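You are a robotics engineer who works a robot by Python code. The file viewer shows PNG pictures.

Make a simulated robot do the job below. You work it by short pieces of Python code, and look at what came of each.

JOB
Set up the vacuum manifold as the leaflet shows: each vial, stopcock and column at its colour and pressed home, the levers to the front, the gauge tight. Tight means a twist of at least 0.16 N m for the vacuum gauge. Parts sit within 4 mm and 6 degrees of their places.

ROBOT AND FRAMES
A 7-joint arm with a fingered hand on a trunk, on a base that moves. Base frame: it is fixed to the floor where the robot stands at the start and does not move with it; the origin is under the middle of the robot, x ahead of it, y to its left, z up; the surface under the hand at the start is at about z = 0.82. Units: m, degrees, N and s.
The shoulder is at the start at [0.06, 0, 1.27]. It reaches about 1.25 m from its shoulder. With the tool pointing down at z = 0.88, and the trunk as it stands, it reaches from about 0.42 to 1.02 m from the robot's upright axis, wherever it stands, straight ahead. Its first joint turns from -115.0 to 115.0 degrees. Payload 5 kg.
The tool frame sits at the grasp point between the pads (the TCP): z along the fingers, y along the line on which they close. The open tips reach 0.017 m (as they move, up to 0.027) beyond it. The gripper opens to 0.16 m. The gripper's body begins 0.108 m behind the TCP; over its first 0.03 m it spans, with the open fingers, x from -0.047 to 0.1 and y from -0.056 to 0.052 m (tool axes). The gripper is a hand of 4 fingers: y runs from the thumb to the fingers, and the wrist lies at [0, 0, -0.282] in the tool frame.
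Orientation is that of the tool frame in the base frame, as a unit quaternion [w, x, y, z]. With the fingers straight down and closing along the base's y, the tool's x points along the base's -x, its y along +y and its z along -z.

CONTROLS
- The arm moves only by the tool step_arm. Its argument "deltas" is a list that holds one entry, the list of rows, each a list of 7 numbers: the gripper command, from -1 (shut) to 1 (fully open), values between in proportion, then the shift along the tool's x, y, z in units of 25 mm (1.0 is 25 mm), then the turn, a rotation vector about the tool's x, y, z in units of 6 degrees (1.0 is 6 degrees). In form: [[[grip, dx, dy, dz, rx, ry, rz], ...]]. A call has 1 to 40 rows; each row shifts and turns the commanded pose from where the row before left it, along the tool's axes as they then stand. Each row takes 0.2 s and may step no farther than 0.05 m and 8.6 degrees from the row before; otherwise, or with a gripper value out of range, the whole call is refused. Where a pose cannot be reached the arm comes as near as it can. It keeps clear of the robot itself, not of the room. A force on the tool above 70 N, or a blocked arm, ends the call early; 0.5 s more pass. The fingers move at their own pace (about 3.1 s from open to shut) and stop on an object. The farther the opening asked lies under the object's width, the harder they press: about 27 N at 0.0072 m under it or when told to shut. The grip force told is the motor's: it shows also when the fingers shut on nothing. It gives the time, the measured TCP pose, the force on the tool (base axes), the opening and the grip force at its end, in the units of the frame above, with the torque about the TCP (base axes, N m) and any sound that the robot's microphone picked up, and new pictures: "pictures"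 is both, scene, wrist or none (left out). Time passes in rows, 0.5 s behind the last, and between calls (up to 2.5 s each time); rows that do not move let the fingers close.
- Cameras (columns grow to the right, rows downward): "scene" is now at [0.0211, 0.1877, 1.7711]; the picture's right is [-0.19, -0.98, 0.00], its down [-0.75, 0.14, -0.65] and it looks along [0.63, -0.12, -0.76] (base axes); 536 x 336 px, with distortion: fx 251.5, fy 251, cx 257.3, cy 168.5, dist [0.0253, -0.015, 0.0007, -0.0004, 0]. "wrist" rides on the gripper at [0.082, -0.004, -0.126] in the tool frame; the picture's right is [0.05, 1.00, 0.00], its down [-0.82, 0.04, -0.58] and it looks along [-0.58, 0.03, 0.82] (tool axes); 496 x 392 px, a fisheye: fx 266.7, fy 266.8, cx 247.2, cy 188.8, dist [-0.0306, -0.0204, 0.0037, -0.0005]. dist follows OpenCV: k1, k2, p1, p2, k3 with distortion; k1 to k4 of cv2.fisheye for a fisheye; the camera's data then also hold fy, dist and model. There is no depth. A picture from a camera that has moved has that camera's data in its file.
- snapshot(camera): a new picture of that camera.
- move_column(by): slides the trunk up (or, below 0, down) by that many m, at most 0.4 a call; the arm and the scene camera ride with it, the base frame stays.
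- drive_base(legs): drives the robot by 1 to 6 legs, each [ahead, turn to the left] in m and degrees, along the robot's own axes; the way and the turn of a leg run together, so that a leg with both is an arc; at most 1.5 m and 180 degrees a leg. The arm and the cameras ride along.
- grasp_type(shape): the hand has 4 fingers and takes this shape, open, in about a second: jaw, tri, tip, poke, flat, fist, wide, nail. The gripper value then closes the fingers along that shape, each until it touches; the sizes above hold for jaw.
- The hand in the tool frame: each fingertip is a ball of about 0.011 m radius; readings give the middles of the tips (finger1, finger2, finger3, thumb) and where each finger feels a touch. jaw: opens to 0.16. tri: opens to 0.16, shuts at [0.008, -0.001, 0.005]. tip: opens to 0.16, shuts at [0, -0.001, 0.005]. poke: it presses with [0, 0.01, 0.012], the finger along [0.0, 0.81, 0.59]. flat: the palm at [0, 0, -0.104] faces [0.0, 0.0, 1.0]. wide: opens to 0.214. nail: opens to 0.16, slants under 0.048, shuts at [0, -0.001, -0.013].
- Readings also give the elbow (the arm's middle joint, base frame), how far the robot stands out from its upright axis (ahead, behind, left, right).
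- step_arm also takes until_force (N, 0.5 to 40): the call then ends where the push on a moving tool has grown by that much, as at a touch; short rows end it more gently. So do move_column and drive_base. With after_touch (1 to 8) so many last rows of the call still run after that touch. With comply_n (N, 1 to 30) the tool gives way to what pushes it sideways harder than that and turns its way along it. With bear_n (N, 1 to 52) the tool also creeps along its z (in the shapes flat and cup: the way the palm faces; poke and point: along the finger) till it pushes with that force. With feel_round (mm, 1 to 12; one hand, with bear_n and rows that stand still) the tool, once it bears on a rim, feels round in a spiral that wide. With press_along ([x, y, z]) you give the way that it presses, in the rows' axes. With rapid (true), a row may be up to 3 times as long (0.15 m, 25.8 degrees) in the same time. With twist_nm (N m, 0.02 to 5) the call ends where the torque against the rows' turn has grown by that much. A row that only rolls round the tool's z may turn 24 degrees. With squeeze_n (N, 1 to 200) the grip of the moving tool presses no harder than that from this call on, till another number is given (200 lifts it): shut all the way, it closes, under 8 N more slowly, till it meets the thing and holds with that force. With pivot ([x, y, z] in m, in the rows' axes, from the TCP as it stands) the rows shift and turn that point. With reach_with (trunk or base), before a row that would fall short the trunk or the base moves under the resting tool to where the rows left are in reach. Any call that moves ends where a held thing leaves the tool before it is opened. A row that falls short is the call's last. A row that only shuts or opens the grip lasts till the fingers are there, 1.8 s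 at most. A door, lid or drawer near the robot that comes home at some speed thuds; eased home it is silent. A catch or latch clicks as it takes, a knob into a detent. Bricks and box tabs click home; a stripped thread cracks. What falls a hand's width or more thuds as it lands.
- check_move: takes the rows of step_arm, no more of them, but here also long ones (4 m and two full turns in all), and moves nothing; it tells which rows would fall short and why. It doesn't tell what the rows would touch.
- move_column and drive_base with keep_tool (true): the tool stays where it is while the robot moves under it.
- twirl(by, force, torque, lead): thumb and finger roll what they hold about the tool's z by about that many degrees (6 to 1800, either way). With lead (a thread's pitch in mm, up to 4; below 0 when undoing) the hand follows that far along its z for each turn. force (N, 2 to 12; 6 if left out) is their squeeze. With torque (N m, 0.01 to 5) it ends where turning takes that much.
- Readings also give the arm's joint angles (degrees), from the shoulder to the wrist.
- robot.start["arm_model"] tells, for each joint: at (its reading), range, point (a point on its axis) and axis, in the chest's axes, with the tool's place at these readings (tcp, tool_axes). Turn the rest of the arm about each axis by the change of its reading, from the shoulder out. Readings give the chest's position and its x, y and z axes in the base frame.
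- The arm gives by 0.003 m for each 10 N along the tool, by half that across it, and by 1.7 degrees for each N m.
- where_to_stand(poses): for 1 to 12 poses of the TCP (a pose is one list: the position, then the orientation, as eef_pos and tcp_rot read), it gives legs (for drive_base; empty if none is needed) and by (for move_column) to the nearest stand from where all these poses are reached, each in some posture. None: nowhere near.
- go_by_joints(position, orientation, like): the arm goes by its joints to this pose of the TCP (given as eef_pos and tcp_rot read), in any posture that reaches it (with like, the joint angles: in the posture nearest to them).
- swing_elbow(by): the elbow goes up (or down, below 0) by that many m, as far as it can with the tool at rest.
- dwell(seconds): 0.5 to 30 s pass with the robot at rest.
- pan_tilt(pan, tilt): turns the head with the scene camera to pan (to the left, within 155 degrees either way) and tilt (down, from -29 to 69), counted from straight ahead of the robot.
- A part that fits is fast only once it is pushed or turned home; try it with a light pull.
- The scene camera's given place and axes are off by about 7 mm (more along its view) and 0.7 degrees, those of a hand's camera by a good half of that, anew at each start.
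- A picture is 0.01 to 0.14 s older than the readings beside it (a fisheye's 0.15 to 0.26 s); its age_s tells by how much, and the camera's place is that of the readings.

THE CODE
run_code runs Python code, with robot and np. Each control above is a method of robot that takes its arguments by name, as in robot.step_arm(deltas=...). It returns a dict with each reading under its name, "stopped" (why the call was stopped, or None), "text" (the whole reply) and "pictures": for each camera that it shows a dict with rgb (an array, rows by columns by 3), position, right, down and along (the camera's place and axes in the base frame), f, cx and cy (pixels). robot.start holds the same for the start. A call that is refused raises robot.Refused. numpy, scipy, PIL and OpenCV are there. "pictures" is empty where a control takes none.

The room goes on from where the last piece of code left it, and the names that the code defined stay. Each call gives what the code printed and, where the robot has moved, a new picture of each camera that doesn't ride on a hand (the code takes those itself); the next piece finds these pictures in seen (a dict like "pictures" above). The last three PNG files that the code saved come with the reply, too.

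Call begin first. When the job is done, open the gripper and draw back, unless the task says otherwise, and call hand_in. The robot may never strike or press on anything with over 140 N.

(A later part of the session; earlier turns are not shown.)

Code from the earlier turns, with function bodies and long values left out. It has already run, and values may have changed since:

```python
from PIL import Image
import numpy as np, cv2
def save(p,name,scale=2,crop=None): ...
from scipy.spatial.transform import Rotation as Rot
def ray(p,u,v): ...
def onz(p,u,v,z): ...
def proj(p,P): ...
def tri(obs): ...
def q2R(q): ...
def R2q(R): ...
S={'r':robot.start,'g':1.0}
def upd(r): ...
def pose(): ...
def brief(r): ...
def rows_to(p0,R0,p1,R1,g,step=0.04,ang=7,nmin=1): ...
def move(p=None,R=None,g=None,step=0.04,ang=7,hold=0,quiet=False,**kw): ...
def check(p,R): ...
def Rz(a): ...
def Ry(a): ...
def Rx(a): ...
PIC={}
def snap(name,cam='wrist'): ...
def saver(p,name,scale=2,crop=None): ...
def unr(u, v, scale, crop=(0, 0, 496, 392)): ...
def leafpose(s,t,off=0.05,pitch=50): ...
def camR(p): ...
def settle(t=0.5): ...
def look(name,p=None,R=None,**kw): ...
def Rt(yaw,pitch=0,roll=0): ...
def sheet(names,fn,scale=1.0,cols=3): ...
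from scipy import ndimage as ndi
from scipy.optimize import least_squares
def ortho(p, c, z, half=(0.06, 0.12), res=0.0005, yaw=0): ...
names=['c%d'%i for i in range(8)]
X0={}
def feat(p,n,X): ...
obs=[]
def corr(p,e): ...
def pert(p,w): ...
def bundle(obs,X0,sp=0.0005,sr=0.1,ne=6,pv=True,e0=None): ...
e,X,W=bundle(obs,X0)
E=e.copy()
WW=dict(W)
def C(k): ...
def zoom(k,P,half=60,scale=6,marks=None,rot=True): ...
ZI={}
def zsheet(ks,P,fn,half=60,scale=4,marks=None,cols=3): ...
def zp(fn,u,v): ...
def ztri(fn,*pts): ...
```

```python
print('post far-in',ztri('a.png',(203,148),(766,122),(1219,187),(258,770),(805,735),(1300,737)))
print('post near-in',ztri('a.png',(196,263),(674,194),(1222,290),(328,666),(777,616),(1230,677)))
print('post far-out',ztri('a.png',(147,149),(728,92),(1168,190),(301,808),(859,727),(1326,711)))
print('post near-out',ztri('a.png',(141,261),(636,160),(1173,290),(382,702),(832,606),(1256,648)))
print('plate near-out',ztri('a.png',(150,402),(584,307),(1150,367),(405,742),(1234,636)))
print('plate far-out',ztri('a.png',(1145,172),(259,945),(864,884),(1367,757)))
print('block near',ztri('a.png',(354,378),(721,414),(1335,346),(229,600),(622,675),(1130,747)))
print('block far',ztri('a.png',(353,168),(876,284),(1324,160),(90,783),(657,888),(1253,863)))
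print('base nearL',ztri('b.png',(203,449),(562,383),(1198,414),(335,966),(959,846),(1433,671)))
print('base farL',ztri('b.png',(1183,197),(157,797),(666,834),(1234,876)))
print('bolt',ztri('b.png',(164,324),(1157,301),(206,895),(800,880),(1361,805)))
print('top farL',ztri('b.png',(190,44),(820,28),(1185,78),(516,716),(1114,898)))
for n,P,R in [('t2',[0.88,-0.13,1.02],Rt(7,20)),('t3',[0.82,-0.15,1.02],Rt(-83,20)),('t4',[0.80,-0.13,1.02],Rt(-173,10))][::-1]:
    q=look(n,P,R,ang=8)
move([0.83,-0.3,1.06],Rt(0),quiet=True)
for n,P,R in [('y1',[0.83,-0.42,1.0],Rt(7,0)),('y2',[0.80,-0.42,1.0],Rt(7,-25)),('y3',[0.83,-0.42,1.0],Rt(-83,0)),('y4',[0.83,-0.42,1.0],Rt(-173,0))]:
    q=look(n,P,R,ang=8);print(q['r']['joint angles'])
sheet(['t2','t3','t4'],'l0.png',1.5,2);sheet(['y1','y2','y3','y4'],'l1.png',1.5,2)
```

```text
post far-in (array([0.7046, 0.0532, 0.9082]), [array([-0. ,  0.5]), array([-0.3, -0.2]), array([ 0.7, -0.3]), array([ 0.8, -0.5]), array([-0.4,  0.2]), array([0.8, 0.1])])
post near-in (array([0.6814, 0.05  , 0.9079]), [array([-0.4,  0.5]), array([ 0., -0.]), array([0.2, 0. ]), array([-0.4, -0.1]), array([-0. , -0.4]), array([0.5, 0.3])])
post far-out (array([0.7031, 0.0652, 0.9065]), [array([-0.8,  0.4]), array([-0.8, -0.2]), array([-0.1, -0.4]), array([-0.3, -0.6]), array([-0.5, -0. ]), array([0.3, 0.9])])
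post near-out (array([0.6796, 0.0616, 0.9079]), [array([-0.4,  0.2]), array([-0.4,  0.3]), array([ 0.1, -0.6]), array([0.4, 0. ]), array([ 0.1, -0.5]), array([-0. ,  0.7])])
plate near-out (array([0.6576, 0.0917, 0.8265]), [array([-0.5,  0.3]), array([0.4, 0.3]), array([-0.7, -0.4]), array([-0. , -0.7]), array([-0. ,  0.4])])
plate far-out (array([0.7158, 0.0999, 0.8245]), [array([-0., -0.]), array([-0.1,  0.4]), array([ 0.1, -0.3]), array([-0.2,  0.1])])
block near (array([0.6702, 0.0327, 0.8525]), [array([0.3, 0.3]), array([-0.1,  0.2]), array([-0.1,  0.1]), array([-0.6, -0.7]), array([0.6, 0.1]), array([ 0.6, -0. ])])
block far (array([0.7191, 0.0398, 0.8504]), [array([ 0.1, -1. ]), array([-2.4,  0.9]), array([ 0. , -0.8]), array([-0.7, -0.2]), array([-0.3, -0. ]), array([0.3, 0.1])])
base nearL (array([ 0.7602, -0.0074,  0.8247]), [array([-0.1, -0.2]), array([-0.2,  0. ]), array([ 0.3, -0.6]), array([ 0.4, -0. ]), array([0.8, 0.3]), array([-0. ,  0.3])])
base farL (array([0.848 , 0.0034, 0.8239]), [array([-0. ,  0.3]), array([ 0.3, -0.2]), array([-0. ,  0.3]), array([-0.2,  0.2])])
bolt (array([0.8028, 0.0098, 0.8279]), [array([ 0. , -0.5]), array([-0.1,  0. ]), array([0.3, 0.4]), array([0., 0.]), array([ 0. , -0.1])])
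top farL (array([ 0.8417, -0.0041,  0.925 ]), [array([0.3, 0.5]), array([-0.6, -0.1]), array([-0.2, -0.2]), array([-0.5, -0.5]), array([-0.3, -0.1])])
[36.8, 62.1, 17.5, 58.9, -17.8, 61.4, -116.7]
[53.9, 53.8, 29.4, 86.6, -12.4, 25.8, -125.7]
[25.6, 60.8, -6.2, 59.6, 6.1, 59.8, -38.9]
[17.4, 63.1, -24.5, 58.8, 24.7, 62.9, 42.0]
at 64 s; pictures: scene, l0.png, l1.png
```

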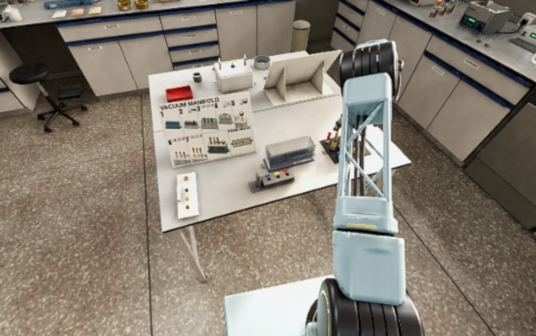

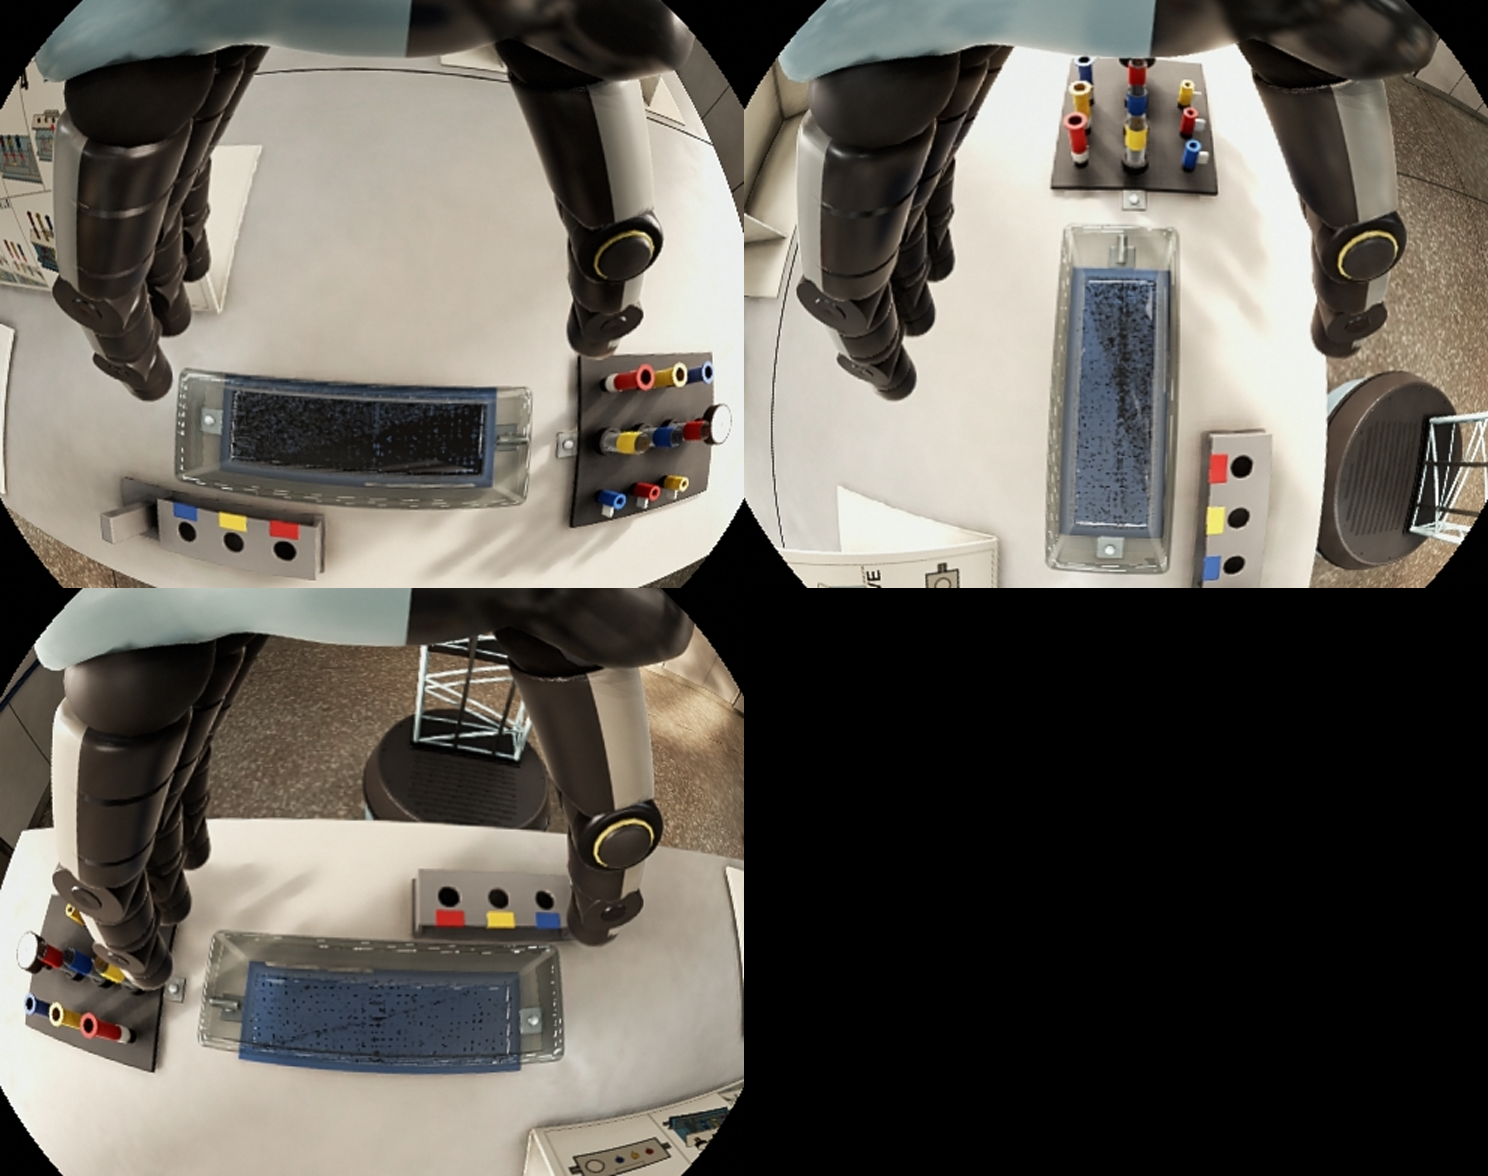

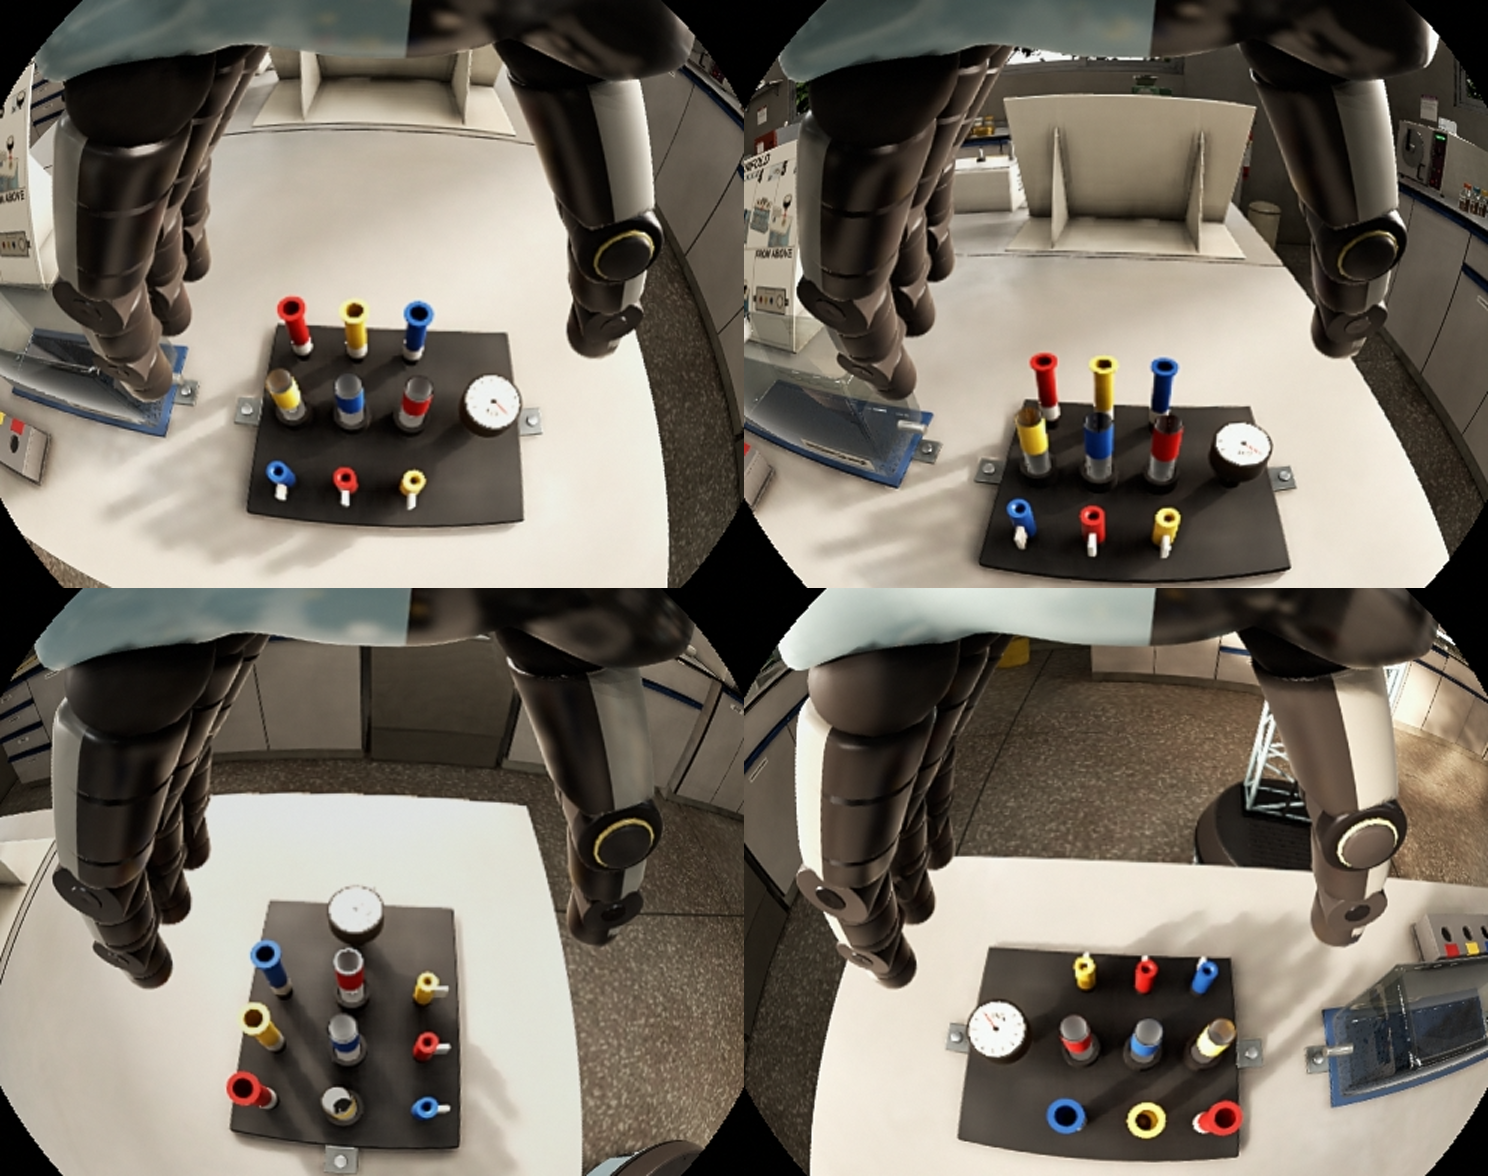

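```python
def sp(k,u,v): return (C(k),)+unr(u%744,v%588,1.5)
pts=dict(cR=[(291,309),(1043,360),(243,1087),(1223,1117)],cY=[(353,312),(1103,363),(258,1019),(1147,1120)],cB=[(418,314),(1164,366),(266,954),(1066,1115)],
 vY=[(280,381),(1029,416),(338,1102),(1222,1031)],vB=[(347,385),(1098,420),(343,1028),(1148,1032)],vR=[(418,388),(1167,423),(348,963),(1074,1028)],
 sB=[(277,471),(1018,508),(425,1107),(1207,968)],sR=[(344,478),(1092,515),(425,1043),(1146,967)],sY=[(413,481),(1167,517),(427,982),(1084,965)],
 G=[(492,402),(1242,445),(356,910),(997,1028)],b1=[(247,409),(989,468),(341,1160),(1251,1052)])
TP={}
for n,l in pts.items():
    TP[n],er=tri([sp(k,*uv) for k,uv in zip(['y1','y2','y3','y4'],l)]);print(n,TP[n],er)
def osheet(ks,c,z,half,fn,res=0.0005,yaw=0,cols=2,grid=0.01):
    ims=[]
    for k in ks:
        im,P=ortho(C(k),c,z,half,res,yaw);im=im.copy()
        h,w=im.shape[:2]
        for i in range(-30,31):
            x=int(round(w/2+i*grid/res));y=int(round(h/2+i*grid/res));l=14 if i%5==0 else 6
            cv2.line(im,(x,0),(x,l),(255,0,255),1);cv2.line(im,(0,y),(l,y),(255,0,255),1)
        cv2.drawMarker(im,(w//2,h//2),(0,255,0),cv2.MARKER_CROSS,10,1)
        cv2.putText(im,k,(18,32),0,0.55,(255,0,255),2);ims.append(im)
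    while len(ims)%cols: ims.append(ims[0]*0)
    Image.fromarray(np.vstack([np.hstack(ims[i:i+cols]) for i in range(0,len(ims),cols)])).save(fn)
osheet(['t2','t3','t4'],[0.819,-0.121],0.925,(0.05,0.14),'a.png',0.00025,7,1)
osheet(['t2','t3','t4'],[0.819,-0.121],0.824,(0.05,0.14),'b.png',0.00025,7,1)
```

```text
cR [ 0.894  -0.3496  0.8954] [array([-0.3,  0.2]), array([-0. , -0.3]), array([0.2, 0.2]), array([-0.6,  0.3])]
cY [ 0.8986 -0.3933  0.8955] [array([-0.3, -0.3]), array([ 0.5, -0.7]), array([2.6, 0.5]), array([0.3, 1.8])]
cB [ 0.905  -0.4375  0.895 ] [array([-0.1, -0.4]), array([0.3, 0. ]), array([ 0.8, -0.1]), array([0.4, 0.6])]
vY [ 0.8398 -0.3558  0.8914] [array([ 0.7, -0.5]), array([ 0.9, -0.2]), array([1.4, 1.2]), array([0.6, 0.3])]
vB [ 0.8458 -0.4002  0.8918] [array([-0.6, -0.4]), array([ 0.6, -0.2]), array([1.3, 0.1]), array([-0. ,  0.8])]
vR [ 0.8514 -0.4439  0.8913] [array([ 0.1, -0.6]), array([0., 0.]), array([0.8, 0.2]), array([-0. ,  0.4])]
sB [ 0.786  -0.363   0.8649] [array([-0. , -0.3]), array([0.1, 0.3]), array([-0.5,  0.3]), array([-0.2, -0.5])]
sR [ 0.7918 -0.407   0.8642] [array([-0.1,  0.2]), array([0.5, 0. ]), array([-0.8,  0.5]), array([-0.1, -0.6])]
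sY [ 0.7971 -0.451   0.8643] [array([-0. ,  0.1]), array([ 0.2, -0.2]), array([0.3, 0.1]), array([0. , 0.2])]
G [ 0.8576 -0.4984  0.8691] [array([ 0.1, -0.7]), array([0.1, 0.3]), array([0.6, 0. ]), array([0.2, 0.2])]
b1 [ 0.8349 -0.3153  0.827 ] [array([-0.1, -0.5]), array([0.5, 0.1]), array([0.9, 0.2]), array([0.2, 0.3])]
at 64 s; pictures: a.png, b.png
```

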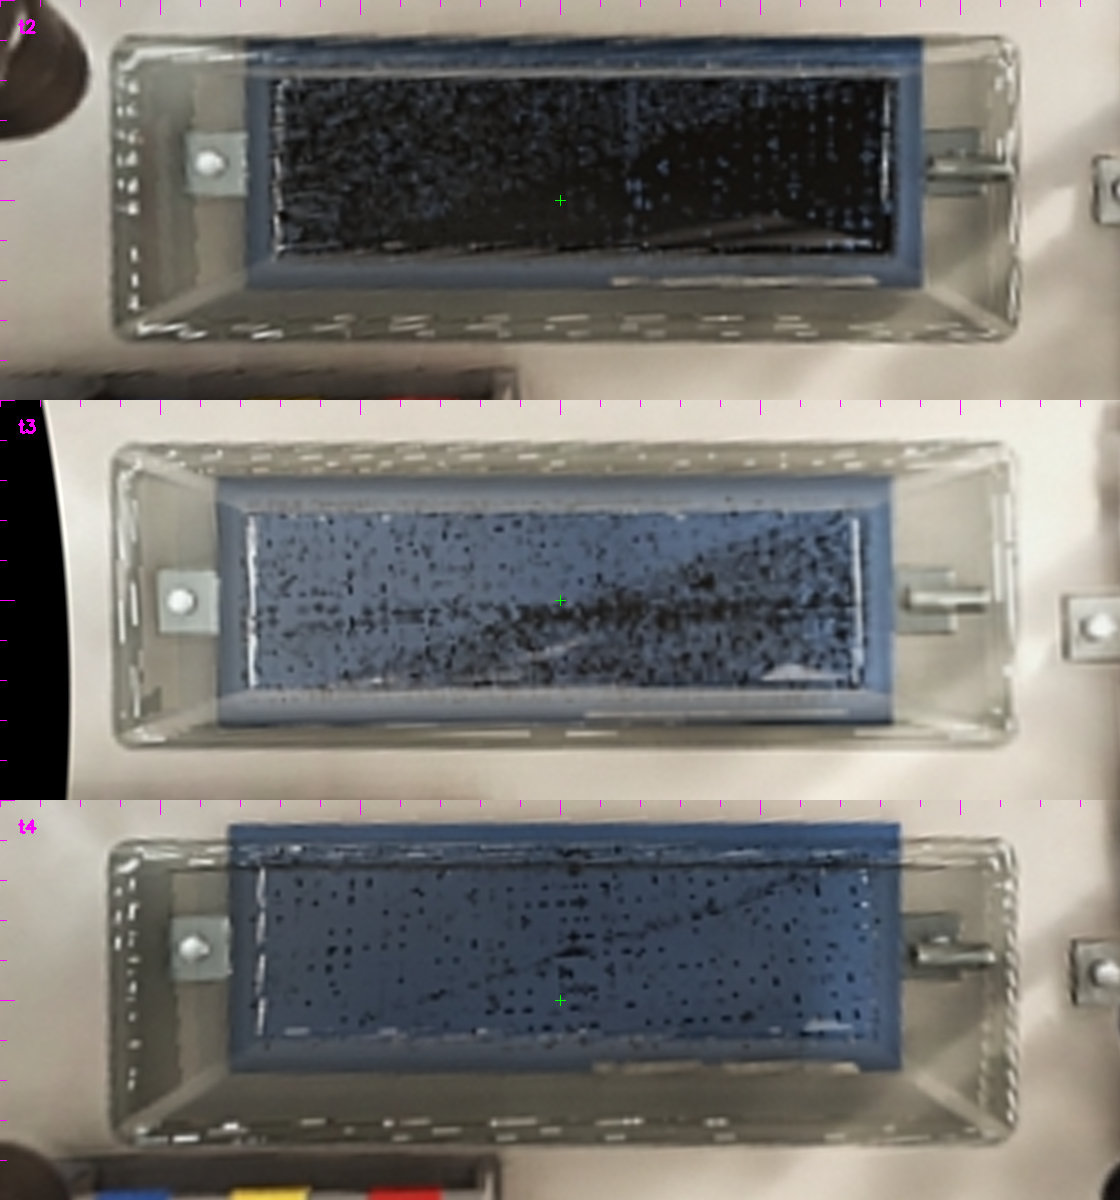

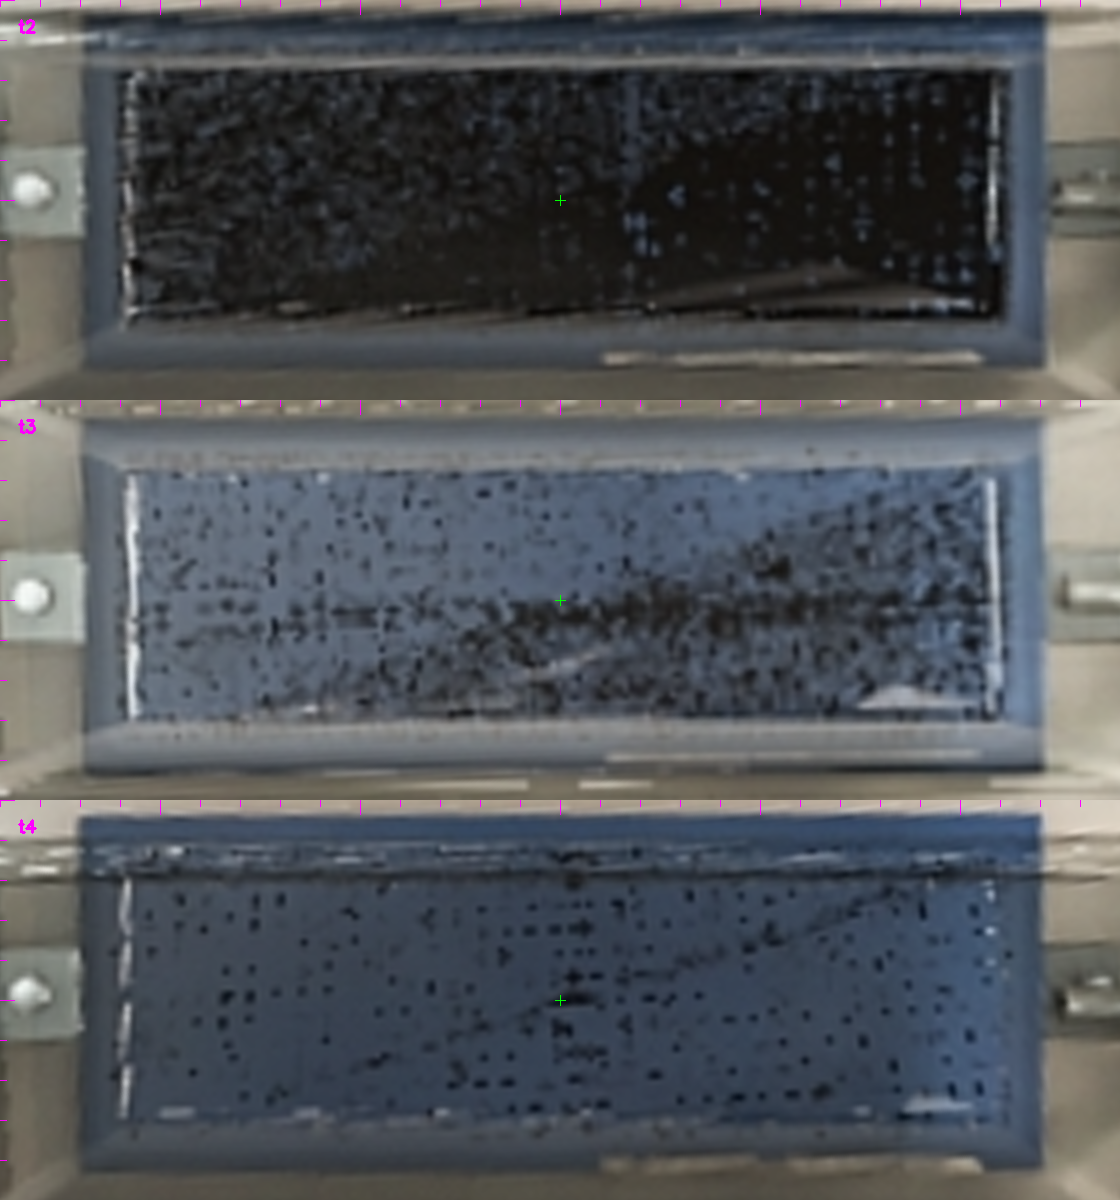

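```python
TC=np.array([0.8211,-0.1217]);TY=7.0
osheet(['c0','c6','c2'],[0.7028,-0.022],0.825,(0.045,0.14),'a.png',0.00025,7.67,1)
move([0.8,-0.35,1.15],Rt(-90),quiet=True,ang=8)
print(check([0.5,0.19,1.45],Rt(0)))
move([0.5,0.19,1.45],Rt(0),ang=8)
r=upd(robot.grasp_type(shape='tip'));print(r['fingertips'])
r=upd(robot.pan_tilt(pan=0,tilt=25))
def grip(g,n=1,**kw):
    S['g']=g; r=upd(robot.step_arm(deltas=[[[g,0,0,0,0,0,0]]*n],**kw)); return r
def gw(w): return w/0.08-1
r=grip(gw(0.025),3);print(r['opening'],r['fingertips'])
settle();s=snap('h_tip','scene');w=snap('h_tipw');save(s,'s.png',4,(130,60,390,280));saver(w,'w.png',2)
```

```text
every row is in reach
fingertips at the last pose, as now bent (base frame): [[0.469, 0.277, 1.446], [0.499, 0.277, 1.446], [0.529, 0.278, 1.446], [0.5, 0.095, 1.448]]
{'stopped': None, 'time_s': 71.8, 'eef_pos': [0.499, 0.1875, 1.4526], 'tcp_rot': [-0.002, -0.003, 1.0, 0.0], 'force': [0.0, -0.6, 0.2], 'wrist_torque': [0.0, 0.03, 0.0], 'opening': 0.1602, 'finger_force': 0.0} {}
[[0.03, 0.1224, -0.0128], [-0.0001, 0.0902, 0.0052], [-0.0299, 0.1223, -0.0129], [0.0002, -0.0929, 0.0041]]
0.0265 [[0.0302, 0.1178, -0.0094], [0.0004, 0.0223, 0.005], [-0.0304, 0.1174, -0.0094], [-0.0003, -0.0254, 0.0044]]
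at 78 s; pictures: scene, a.png, s.png, w.png
```

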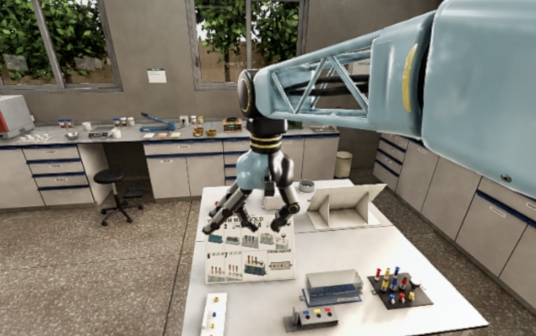

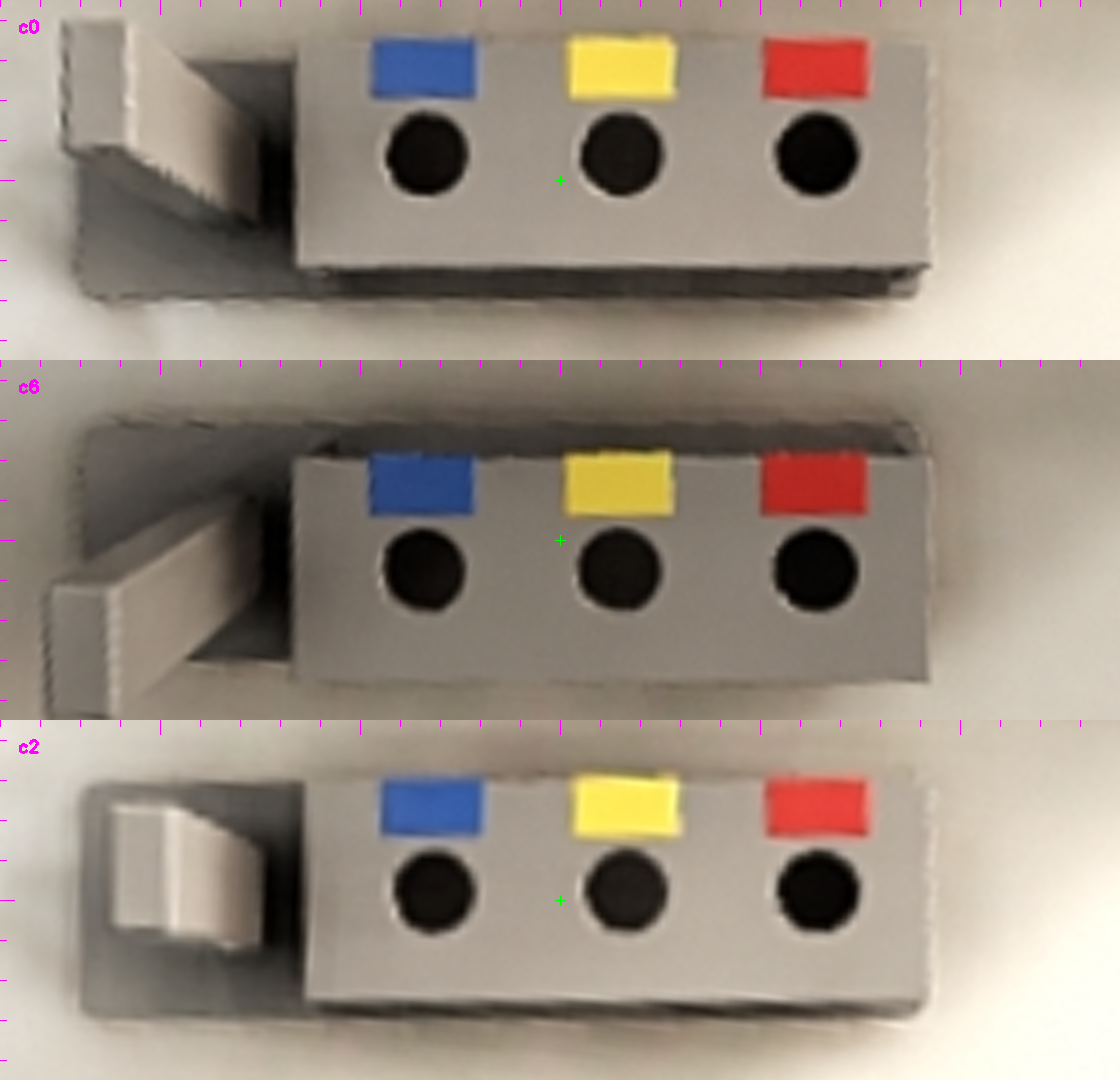

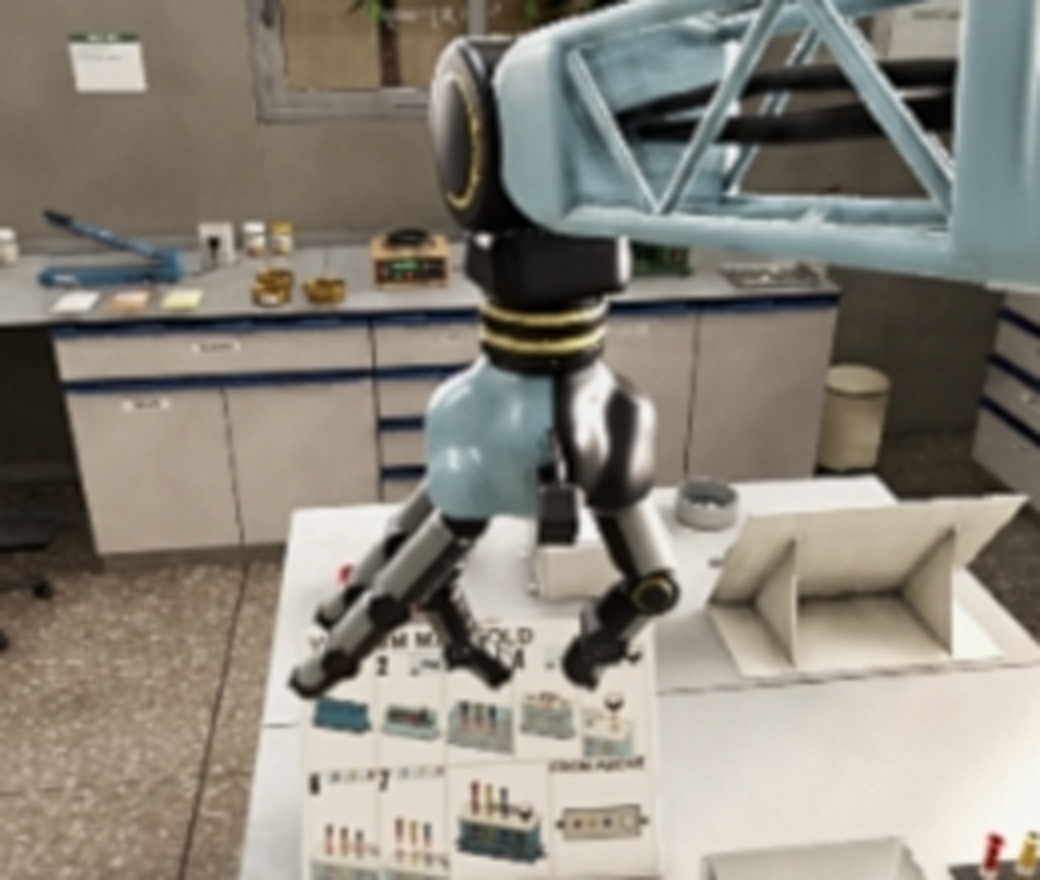

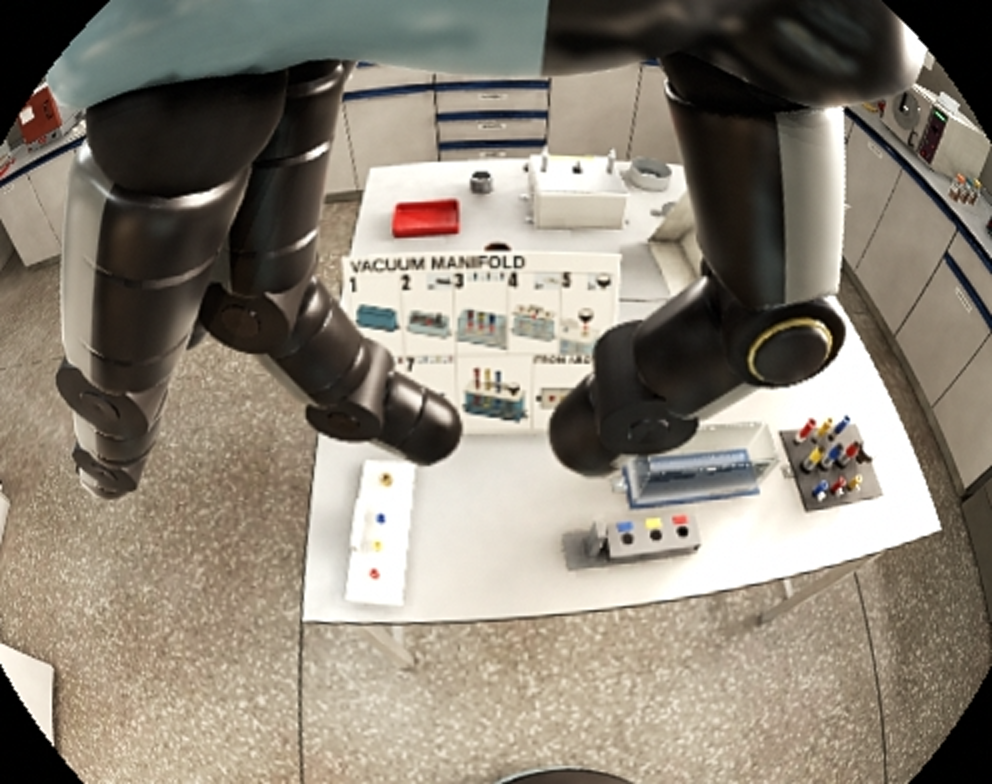

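```python
# camera pose in tool frame (from settled views)
ks=[k for k in PIC if 'r' in PIC[k]]
ct=np.mean([PIC[k]['pose'][1].T@(PIC[k]['position']-PIC[k]['pose'][0]) for k in ks],0)
cR=Rot.from_matrix([PIC[k]['pose'][1].T@camR(PIC[k]) for k in ks]).mean().as_matrix()
print(ct,np.std([PIC[k]['pose'][1].T@(PIC[k]['position']-PIC[k]['pose'][0]) for k in ks],0),cR)
def CT(k):
    q=dict(PIC[k]);q['position']=ct;q['right'],q['down'],q['along']=cR.T;return corr(q,E)
def prof(k,tips=None,x=0,yr=(0.1,-0.1),zr=(-0.08,0.04),res=0.0003):
    y=np.arange(yr[0],yr[1],-res);z=np.arange(zr[0],zr[1],res);Z,Y=np.meshgrid(z,y,indexing='ij')
    uv=proj(CT(k),np.stack([Z*0+x,Y,Z],-1)).astype(np.float32)
    im=cv2.remap(np.ascontiguousarray(PIC[k]['rgb']),uv[...,0],uv[...,1],cv2.INTER_CUBIC)
    im=(255*(im/255.)**0.7).astype(np.uint8)
    for yy in np.arange(-0.1,0.101,0.01):
        for zz in np.arange(-0.1,0.101,0.01):
            cv2.circle(im,(int(round((yr[0]-yy)/res)),int(round((zz-zr[0])/res))),2 if abs(yy)<1e-6 or abs(zz)<1e-6 else 1,(255,0,255),-1)
    if tips is not None:
        for t in tips:
            if abs(t[0]-x)<0.01: cv2.circle(im,(int((yr[0]-t[1])/res),int((t[2]-zr[0])/res)),int(0.011/res),(0,255,0),1,cv2.LINE_AA)
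    cv2.putText(im,k,(4,16),0,0.55,(255,0,255),2)
    return im
ims=[]
for sh in ['tip','nail']:
    if sh!='tip': upd(robot.grasp_type(shape=sh))
    for w_ in [0.03,0.016,0.0]:
        r=grip(gw(w_),3);r=settle();k='%s%d'%(sh,w_*1000);snap(k);print(k,r['opening'],r['fingertips']);ims.append(prof(k,r['fingertips']))
Image.fromarray(np.hstack([np.vstack(ims[:3]),np.vstack(ims[3:])])).save('a.png')
```

```text
[ 0.0813 -0.0045 -0.1261] [0.0008 0.0009 0.0009] [[ 0.0527 -0.8157 -0.576 ]
 [ 0.9986  0.0428  0.0307]
 [-0.0004 -0.5769  0.8168]]
tip30 0.0309 [[0.0296, 0.1189, -0.0103], [-0.0002, 0.024, 0.0055], [-0.03, 0.1228, -0.0133], [0.0003, -0.0266, 0.0036]]
tip16 0.0159 [[0.0306, 0.1238, -0.0143], [0.0002, 0.0179, 0.0059], [-0.0304, 0.1185, -0.0102], [0.0003, -0.0205, 0.0039]]
tip0 0.0 [[0.0292, 0.1003, 0.0023], [-0.0001, 0.0078, 0.006], [-0.0301, 0.1074, -0.0012], [-0.0003, -0.0076, 0.0025]]
nail30 0.032 [[0.0305, 0.125, -0.015], [0.0, 0.0262, -0.0121], [-0.0301, 0.1237, -0.0141], [0.0, -0.0281, -0.0145]]
nail16 0.0157 [[0.0296, 0.1233, -0.0141], [-0.0001, 0.0181, -0.0117], [-0.03, 0.1251, -0.0153], [-0.0001, -0.0214, -0.0137]]
nail0 0.0 [[0.0297, 0.1017, 0.0014], [-0.0001, 0.0058, -0.0127], [-0.0301, 0.1008, 0.0023], [0.0005, -0.0107, -0.0151]]
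at 93 s; pictures: scene, a.png
```

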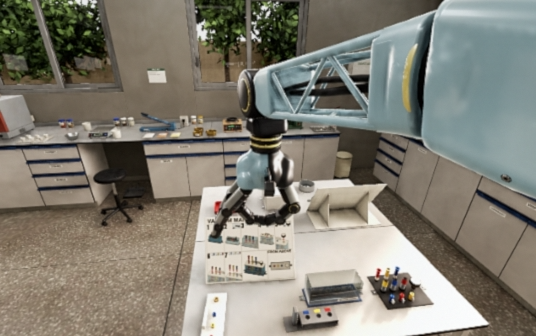

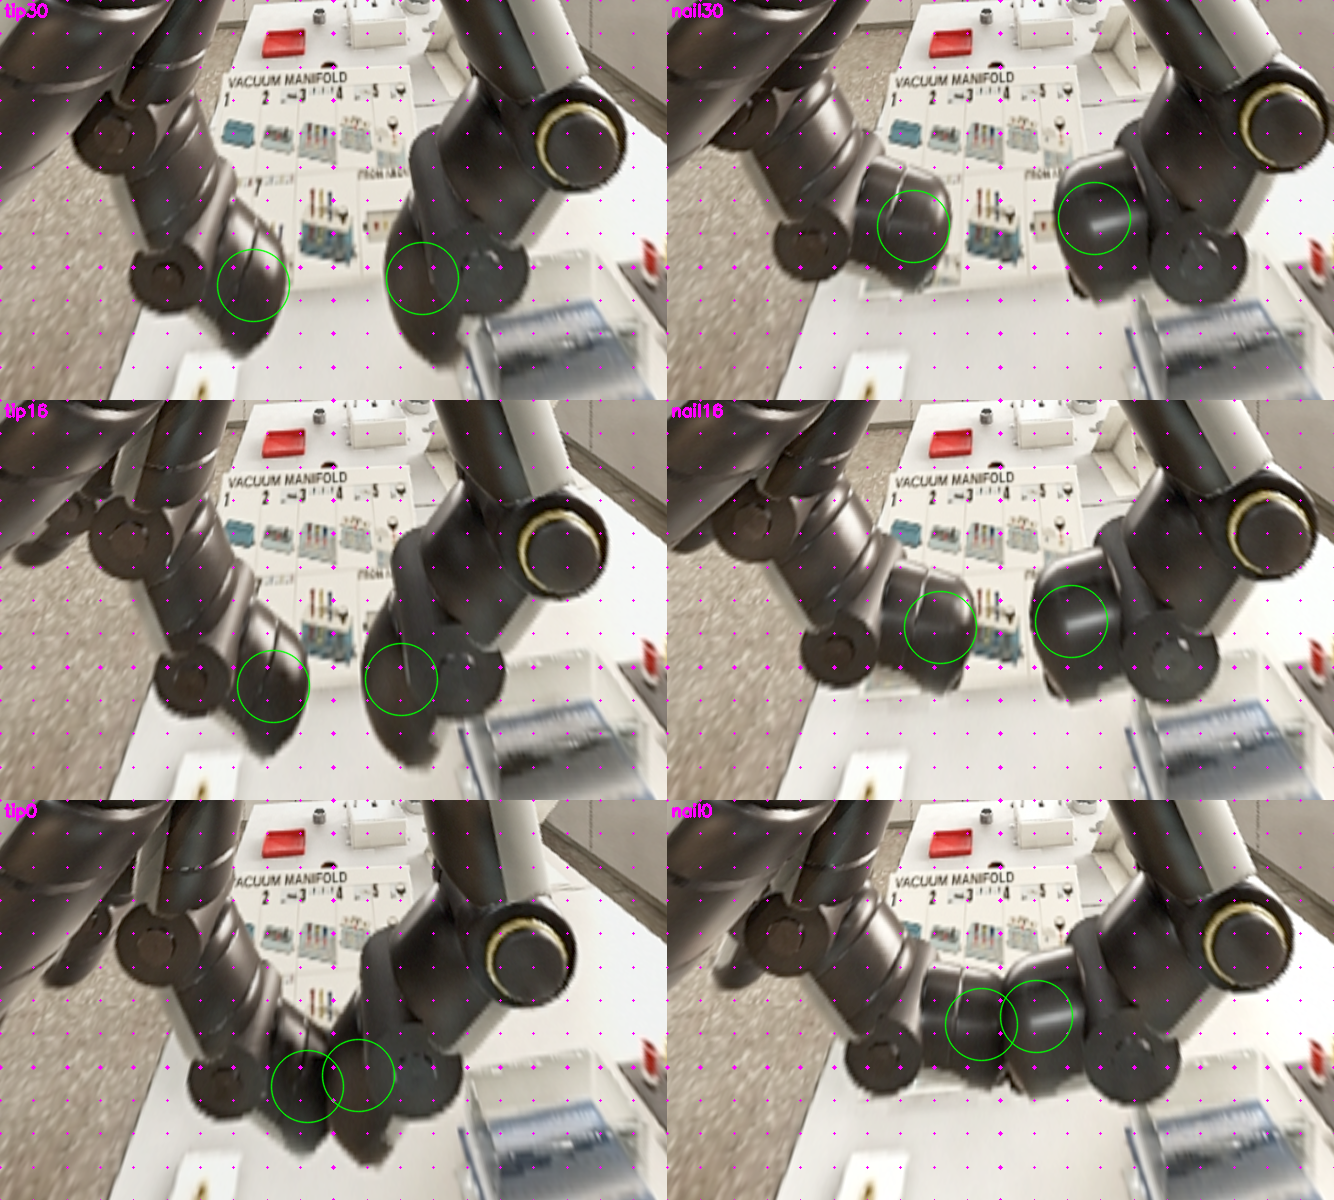

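```python
upd(robot.grasp_type(shape='tip'));S['g']=1
s=snap('tmp','scene');print(s['position'],s['along'])
Pc=np.array(s['position'])+0.30*np.array([np.cos(np.radians(30)),0,-np.sin(np.radians(30))]);print(Pc,check(Pc,Rt(0,30)))
```

```text
[0.0396 0.2034 1.8114] [ 0.9068  0.     -0.4216]
[0.2994 0.2034 1.6614] would fall short: row 3 (row 3: joint 2, 6 at its end (1 is at the shoulder); short by 0.061 m and 7.0 degrees; the last pose is in reach with the trunk moved by 0.05 m; with reach_with the robot looks for a place from which the rows are in reach)
fingertips at the last pose, as now bent (base frame): [[0.279, 0.325, 1.686], [0.295, 0.288, 1.653], [0.331, 0.326, 1.655], [0.296, 0.115, 1.655]]
at 94 s; pictures: scene
```

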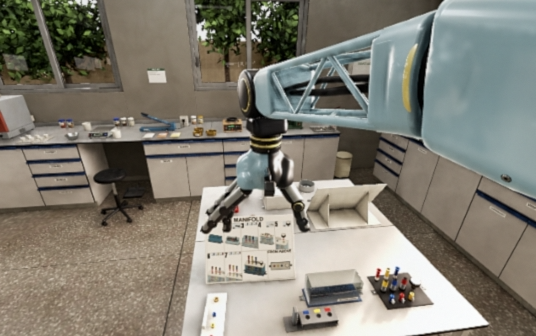

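```python
for a,d in [(40,0.3),(45,0.3),(35,0.35)]:
    Pc=np.array(s['position'])+d*np.array([np.cos(np.radians(a)),0,-np.sin(np.radians(a))]);print(Pc,check(Pc,Rt(0,a))[:150])
# sideways: tool x toward the camera, tool z horizontal to the left
for a,d in [(35,0.3),(45,0.3)]:
    v=np.array([np.cos(np.radians(a)),0,-np.sin(np.radians(a))]);Pc=np.array(s['position'])+d*v
    x=-v;z=np.array([0,1.,0]);R=np.stack([x,np.cross(z,x),z],1);print(Pc,check(Pc,R)[:200])
```

```text
[0.2694 0.2034 1.6186] would fall short: row 3 (row 3: joint 2, 6 at its end (1 is at the shoulder); short by 0.054 m and 8.0 degrees; another posture of the arm reaches the
[0.2517 0.2034 1.5993] would fall short: row 3 (row 3: joint 2, 6 at its end (1 is at the shoulder); short by 0.048 m and 8.0 degrees; another posture of the arm reaches the
[0.3263 0.2034 1.6106] would fall short: row 3 (row 3: joint 1, 2, 6 at its end (1 is at the shoulder); short by 0.033 m and 5.0 degrees; the last pose is in reach with the 
[0.2853 0.2034 1.6393] would fall short: row 3, 4, 5 (row 3: the arm would meet the robot's body; short by 0.044 m and 15.0 degrees; another posture of the arm reaches the last pose; with reach_with the robot looks for a pl
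[0.2517 0.2034 1.5993] would fall short: row 3, 4, 5 (row 3: the arm would meet the robot's body; short by 0.049 m and 17.0 degrees; another posture of the arm reaches the last pose; with reach_with the robot looks for a pl
at 94 s; pictures: scene
```

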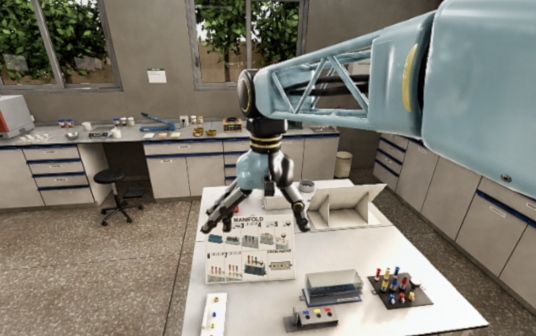

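```python
good=[]
for d in [0.36,0.40,0.45]:
  for a in [25,35,45]:
    for da in [0,-10]:
      v=np.array([np.cos(np.radians(a)),0,-np.sin(np.radians(a))]);Pc=np.array(s['position'])+d*v
      t=check(Pc,Rt(0,a+da))
      if t.startswith('every'): good.append((d,a,da))
print(good)
```

```text
[(0.36, 35, -10), (0.36, 45, -10), (0.4, 25, -10), (0.4, 35, -10), (0.4, 45, -10), (0.45, 25, -10), (0.45, 35, 0), (0.45, 35, -10), (0.45, 45, 0), (0.45, 45, -10)]
at 94 s; pictures: scene
```

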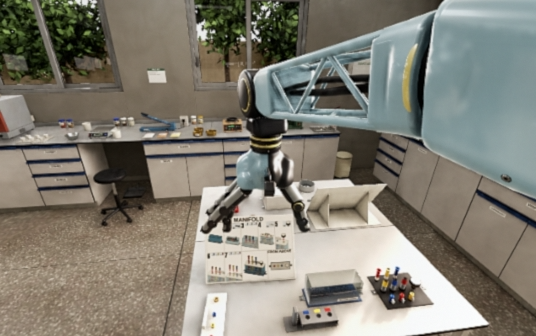

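```python
a=35;v=np.array([np.cos(np.radians(a)),0,-np.sin(np.radians(a))]);Pc=np.array(s['position'])+0.36*v
move(Pc,Rt(0,26))
def profS(k,tips,res=0.0004,yr=(0.14,-0.1),zr=(-0.12,0.04)):
    q=PIC[k];t,R=q['pose'];y=np.arange(yr[0],yr[1],-res);z=np.arange(zr[0],zr[1],res);Z,Y=np.meshgrid(z,y,indexing='ij')
    uv=proj(q,np.stack([Z*0,Y,Z],-1)@R.T+t).astype(np.float32)
    im=cv2.remap(np.ascontiguousarray(q['rgb']),uv[...,0],uv[...,1],cv2.INTER_CUBIC);im=(255*(im/255.)**0.8).astype(np.uint8)
    for yy in np.arange(-0.1,0.141,0.01):
        for zz in np.arange(-0.12,0.101,0.01):
            cv2.circle(im,(int(round((yr[0]-yy)/res)),int(round((zz-zr[0])/res))),2 if abs(yy)<1e-6 or abs(zz)<1e-6 else 1,(255,0,255),-1)
    for t in tips:
        if abs(t[0])<0.01: cv2.circle(im,(int((yr[0]-t[1])/res),int((t[2]-zr[0])/res)),int(0.011/res),(0,255,0),1,cv2.LINE_AA)
    cv2.putText(im,k,(4,16),0,0.55,(255,0,255),2);return im
ims=[]
for sh in ['tip','jaw']:
    if sh!='tip': upd(robot.grasp_type(shape=sh))
    for w_ in [0.05,0.026,0.012]:
        r=grip(gw(w_),3);r=settle();k='S%s%d'%(sh,w_*1000);snap(k,'scene');print(k,r['opening'],r['fingertips']);ims.append(profS(k,r['fingertips']))
Image.fromarray(np.hstack([np.vstack(ims[:3]),np.vstack(ims[3:])])).save('a.png')
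ims=[]
for sh in ['poke','flat','fist','tri']:
    r=upd(robot.grasp_type(shape=sh));r=settle();k='S'+sh;snap(k,'scene');print(k,r['opening'],r['fingertips']);ims.append(profS(k,r['fingertips']))
Image.fromarray(np.hstack([np.vstack(ims[:2]),np.vstack(ims[2:])])).save('b.png')
```

```text
{'stopped': None, 'time_s': 101.2, 'eef_pos': [0.3342, 0.2037, 1.6046], 'tcp_rot': [-0.223, 0.0, 0.975, -0.002], 'force': [0.0, -0.1, -1.2], 'wrist_torque': [-0.01, 0.03, 0.02], 'opening': 0.1596, 'finger_force': 0.0} {}
Stip50 0.0498 [[0.0293, 0.1246, -0.0151], [-0.0007, 0.0353, 0.0056], [-0.0299, 0.122, -0.0115], [0.0001, -0.0368, 0.0039]]
Stip26 0.0259 [[0.0302, 0.1248, -0.0151], [0.0005, 0.0226, 0.0053], [-0.0303, 0.122, -0.0125], [-0.0005, -0.0248, 0.0046]]
Stip12 0.0106 [[0.0307, 0.1243, -0.0155], [-0.0008, 0.0162, 0.0073], [-0.0297, 0.1233, -0.0139], [0.0003, -0.0185, 0.0036]]
Sjaw50 0.0489 [[0.0296, 0.0349, 0.0066], [0.0002, 0.0345, 0.0061], [-0.0296, 0.0351, 0.0058], [-0.0005, -0.0368, 0.0042]]
Sjaw26 0.026 [[0.03, 0.0234, 0.0055], [0.0001, 0.0227, 0.0051], [-0.0309, 0.0234, 0.0061], [0.0002, -0.0246, 0.0044]]
Sjaw12 0.011 [[0.03, 0.0165, 0.0057], [0.0001, 0.0158, 0.0063], [-0.0298, 0.0162, 0.0059], [-0.0003, -0.018, 0.0046]]
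Spoke 0.0 [[0.0299, 0.0136, -0.0396], [-0.001, 0.0137, -0.0385], [-0.0301, 0.0142, -0.039], [0.0004, 0.0, 0.004]]
Sflat 0.0001 [[0.0301, 0.012, 0.0174], [0.0002, 0.0433, 0.0206], [-0.0303, 0.011, 0.0163], [-0.0002, 0.0256, 0.0012]]
Sfist 0.0001 [[0.0302, -0.0495, -0.1173], [-0.0003, -0.0012, 0.0095], [-0.0295, -0.0513, -0.12], [0.0003, -0.014, 0.001]]
Stri 0.1595 [[0.0298, 0.0899, 0.0078], [0.0003, 0.0896, 0.0068], [-0.0295, 0.1239, -0.0137], [-0.0001, -0.0927, 0.0044]]
at 124 s; pictures: scene, a.png, b.png
```

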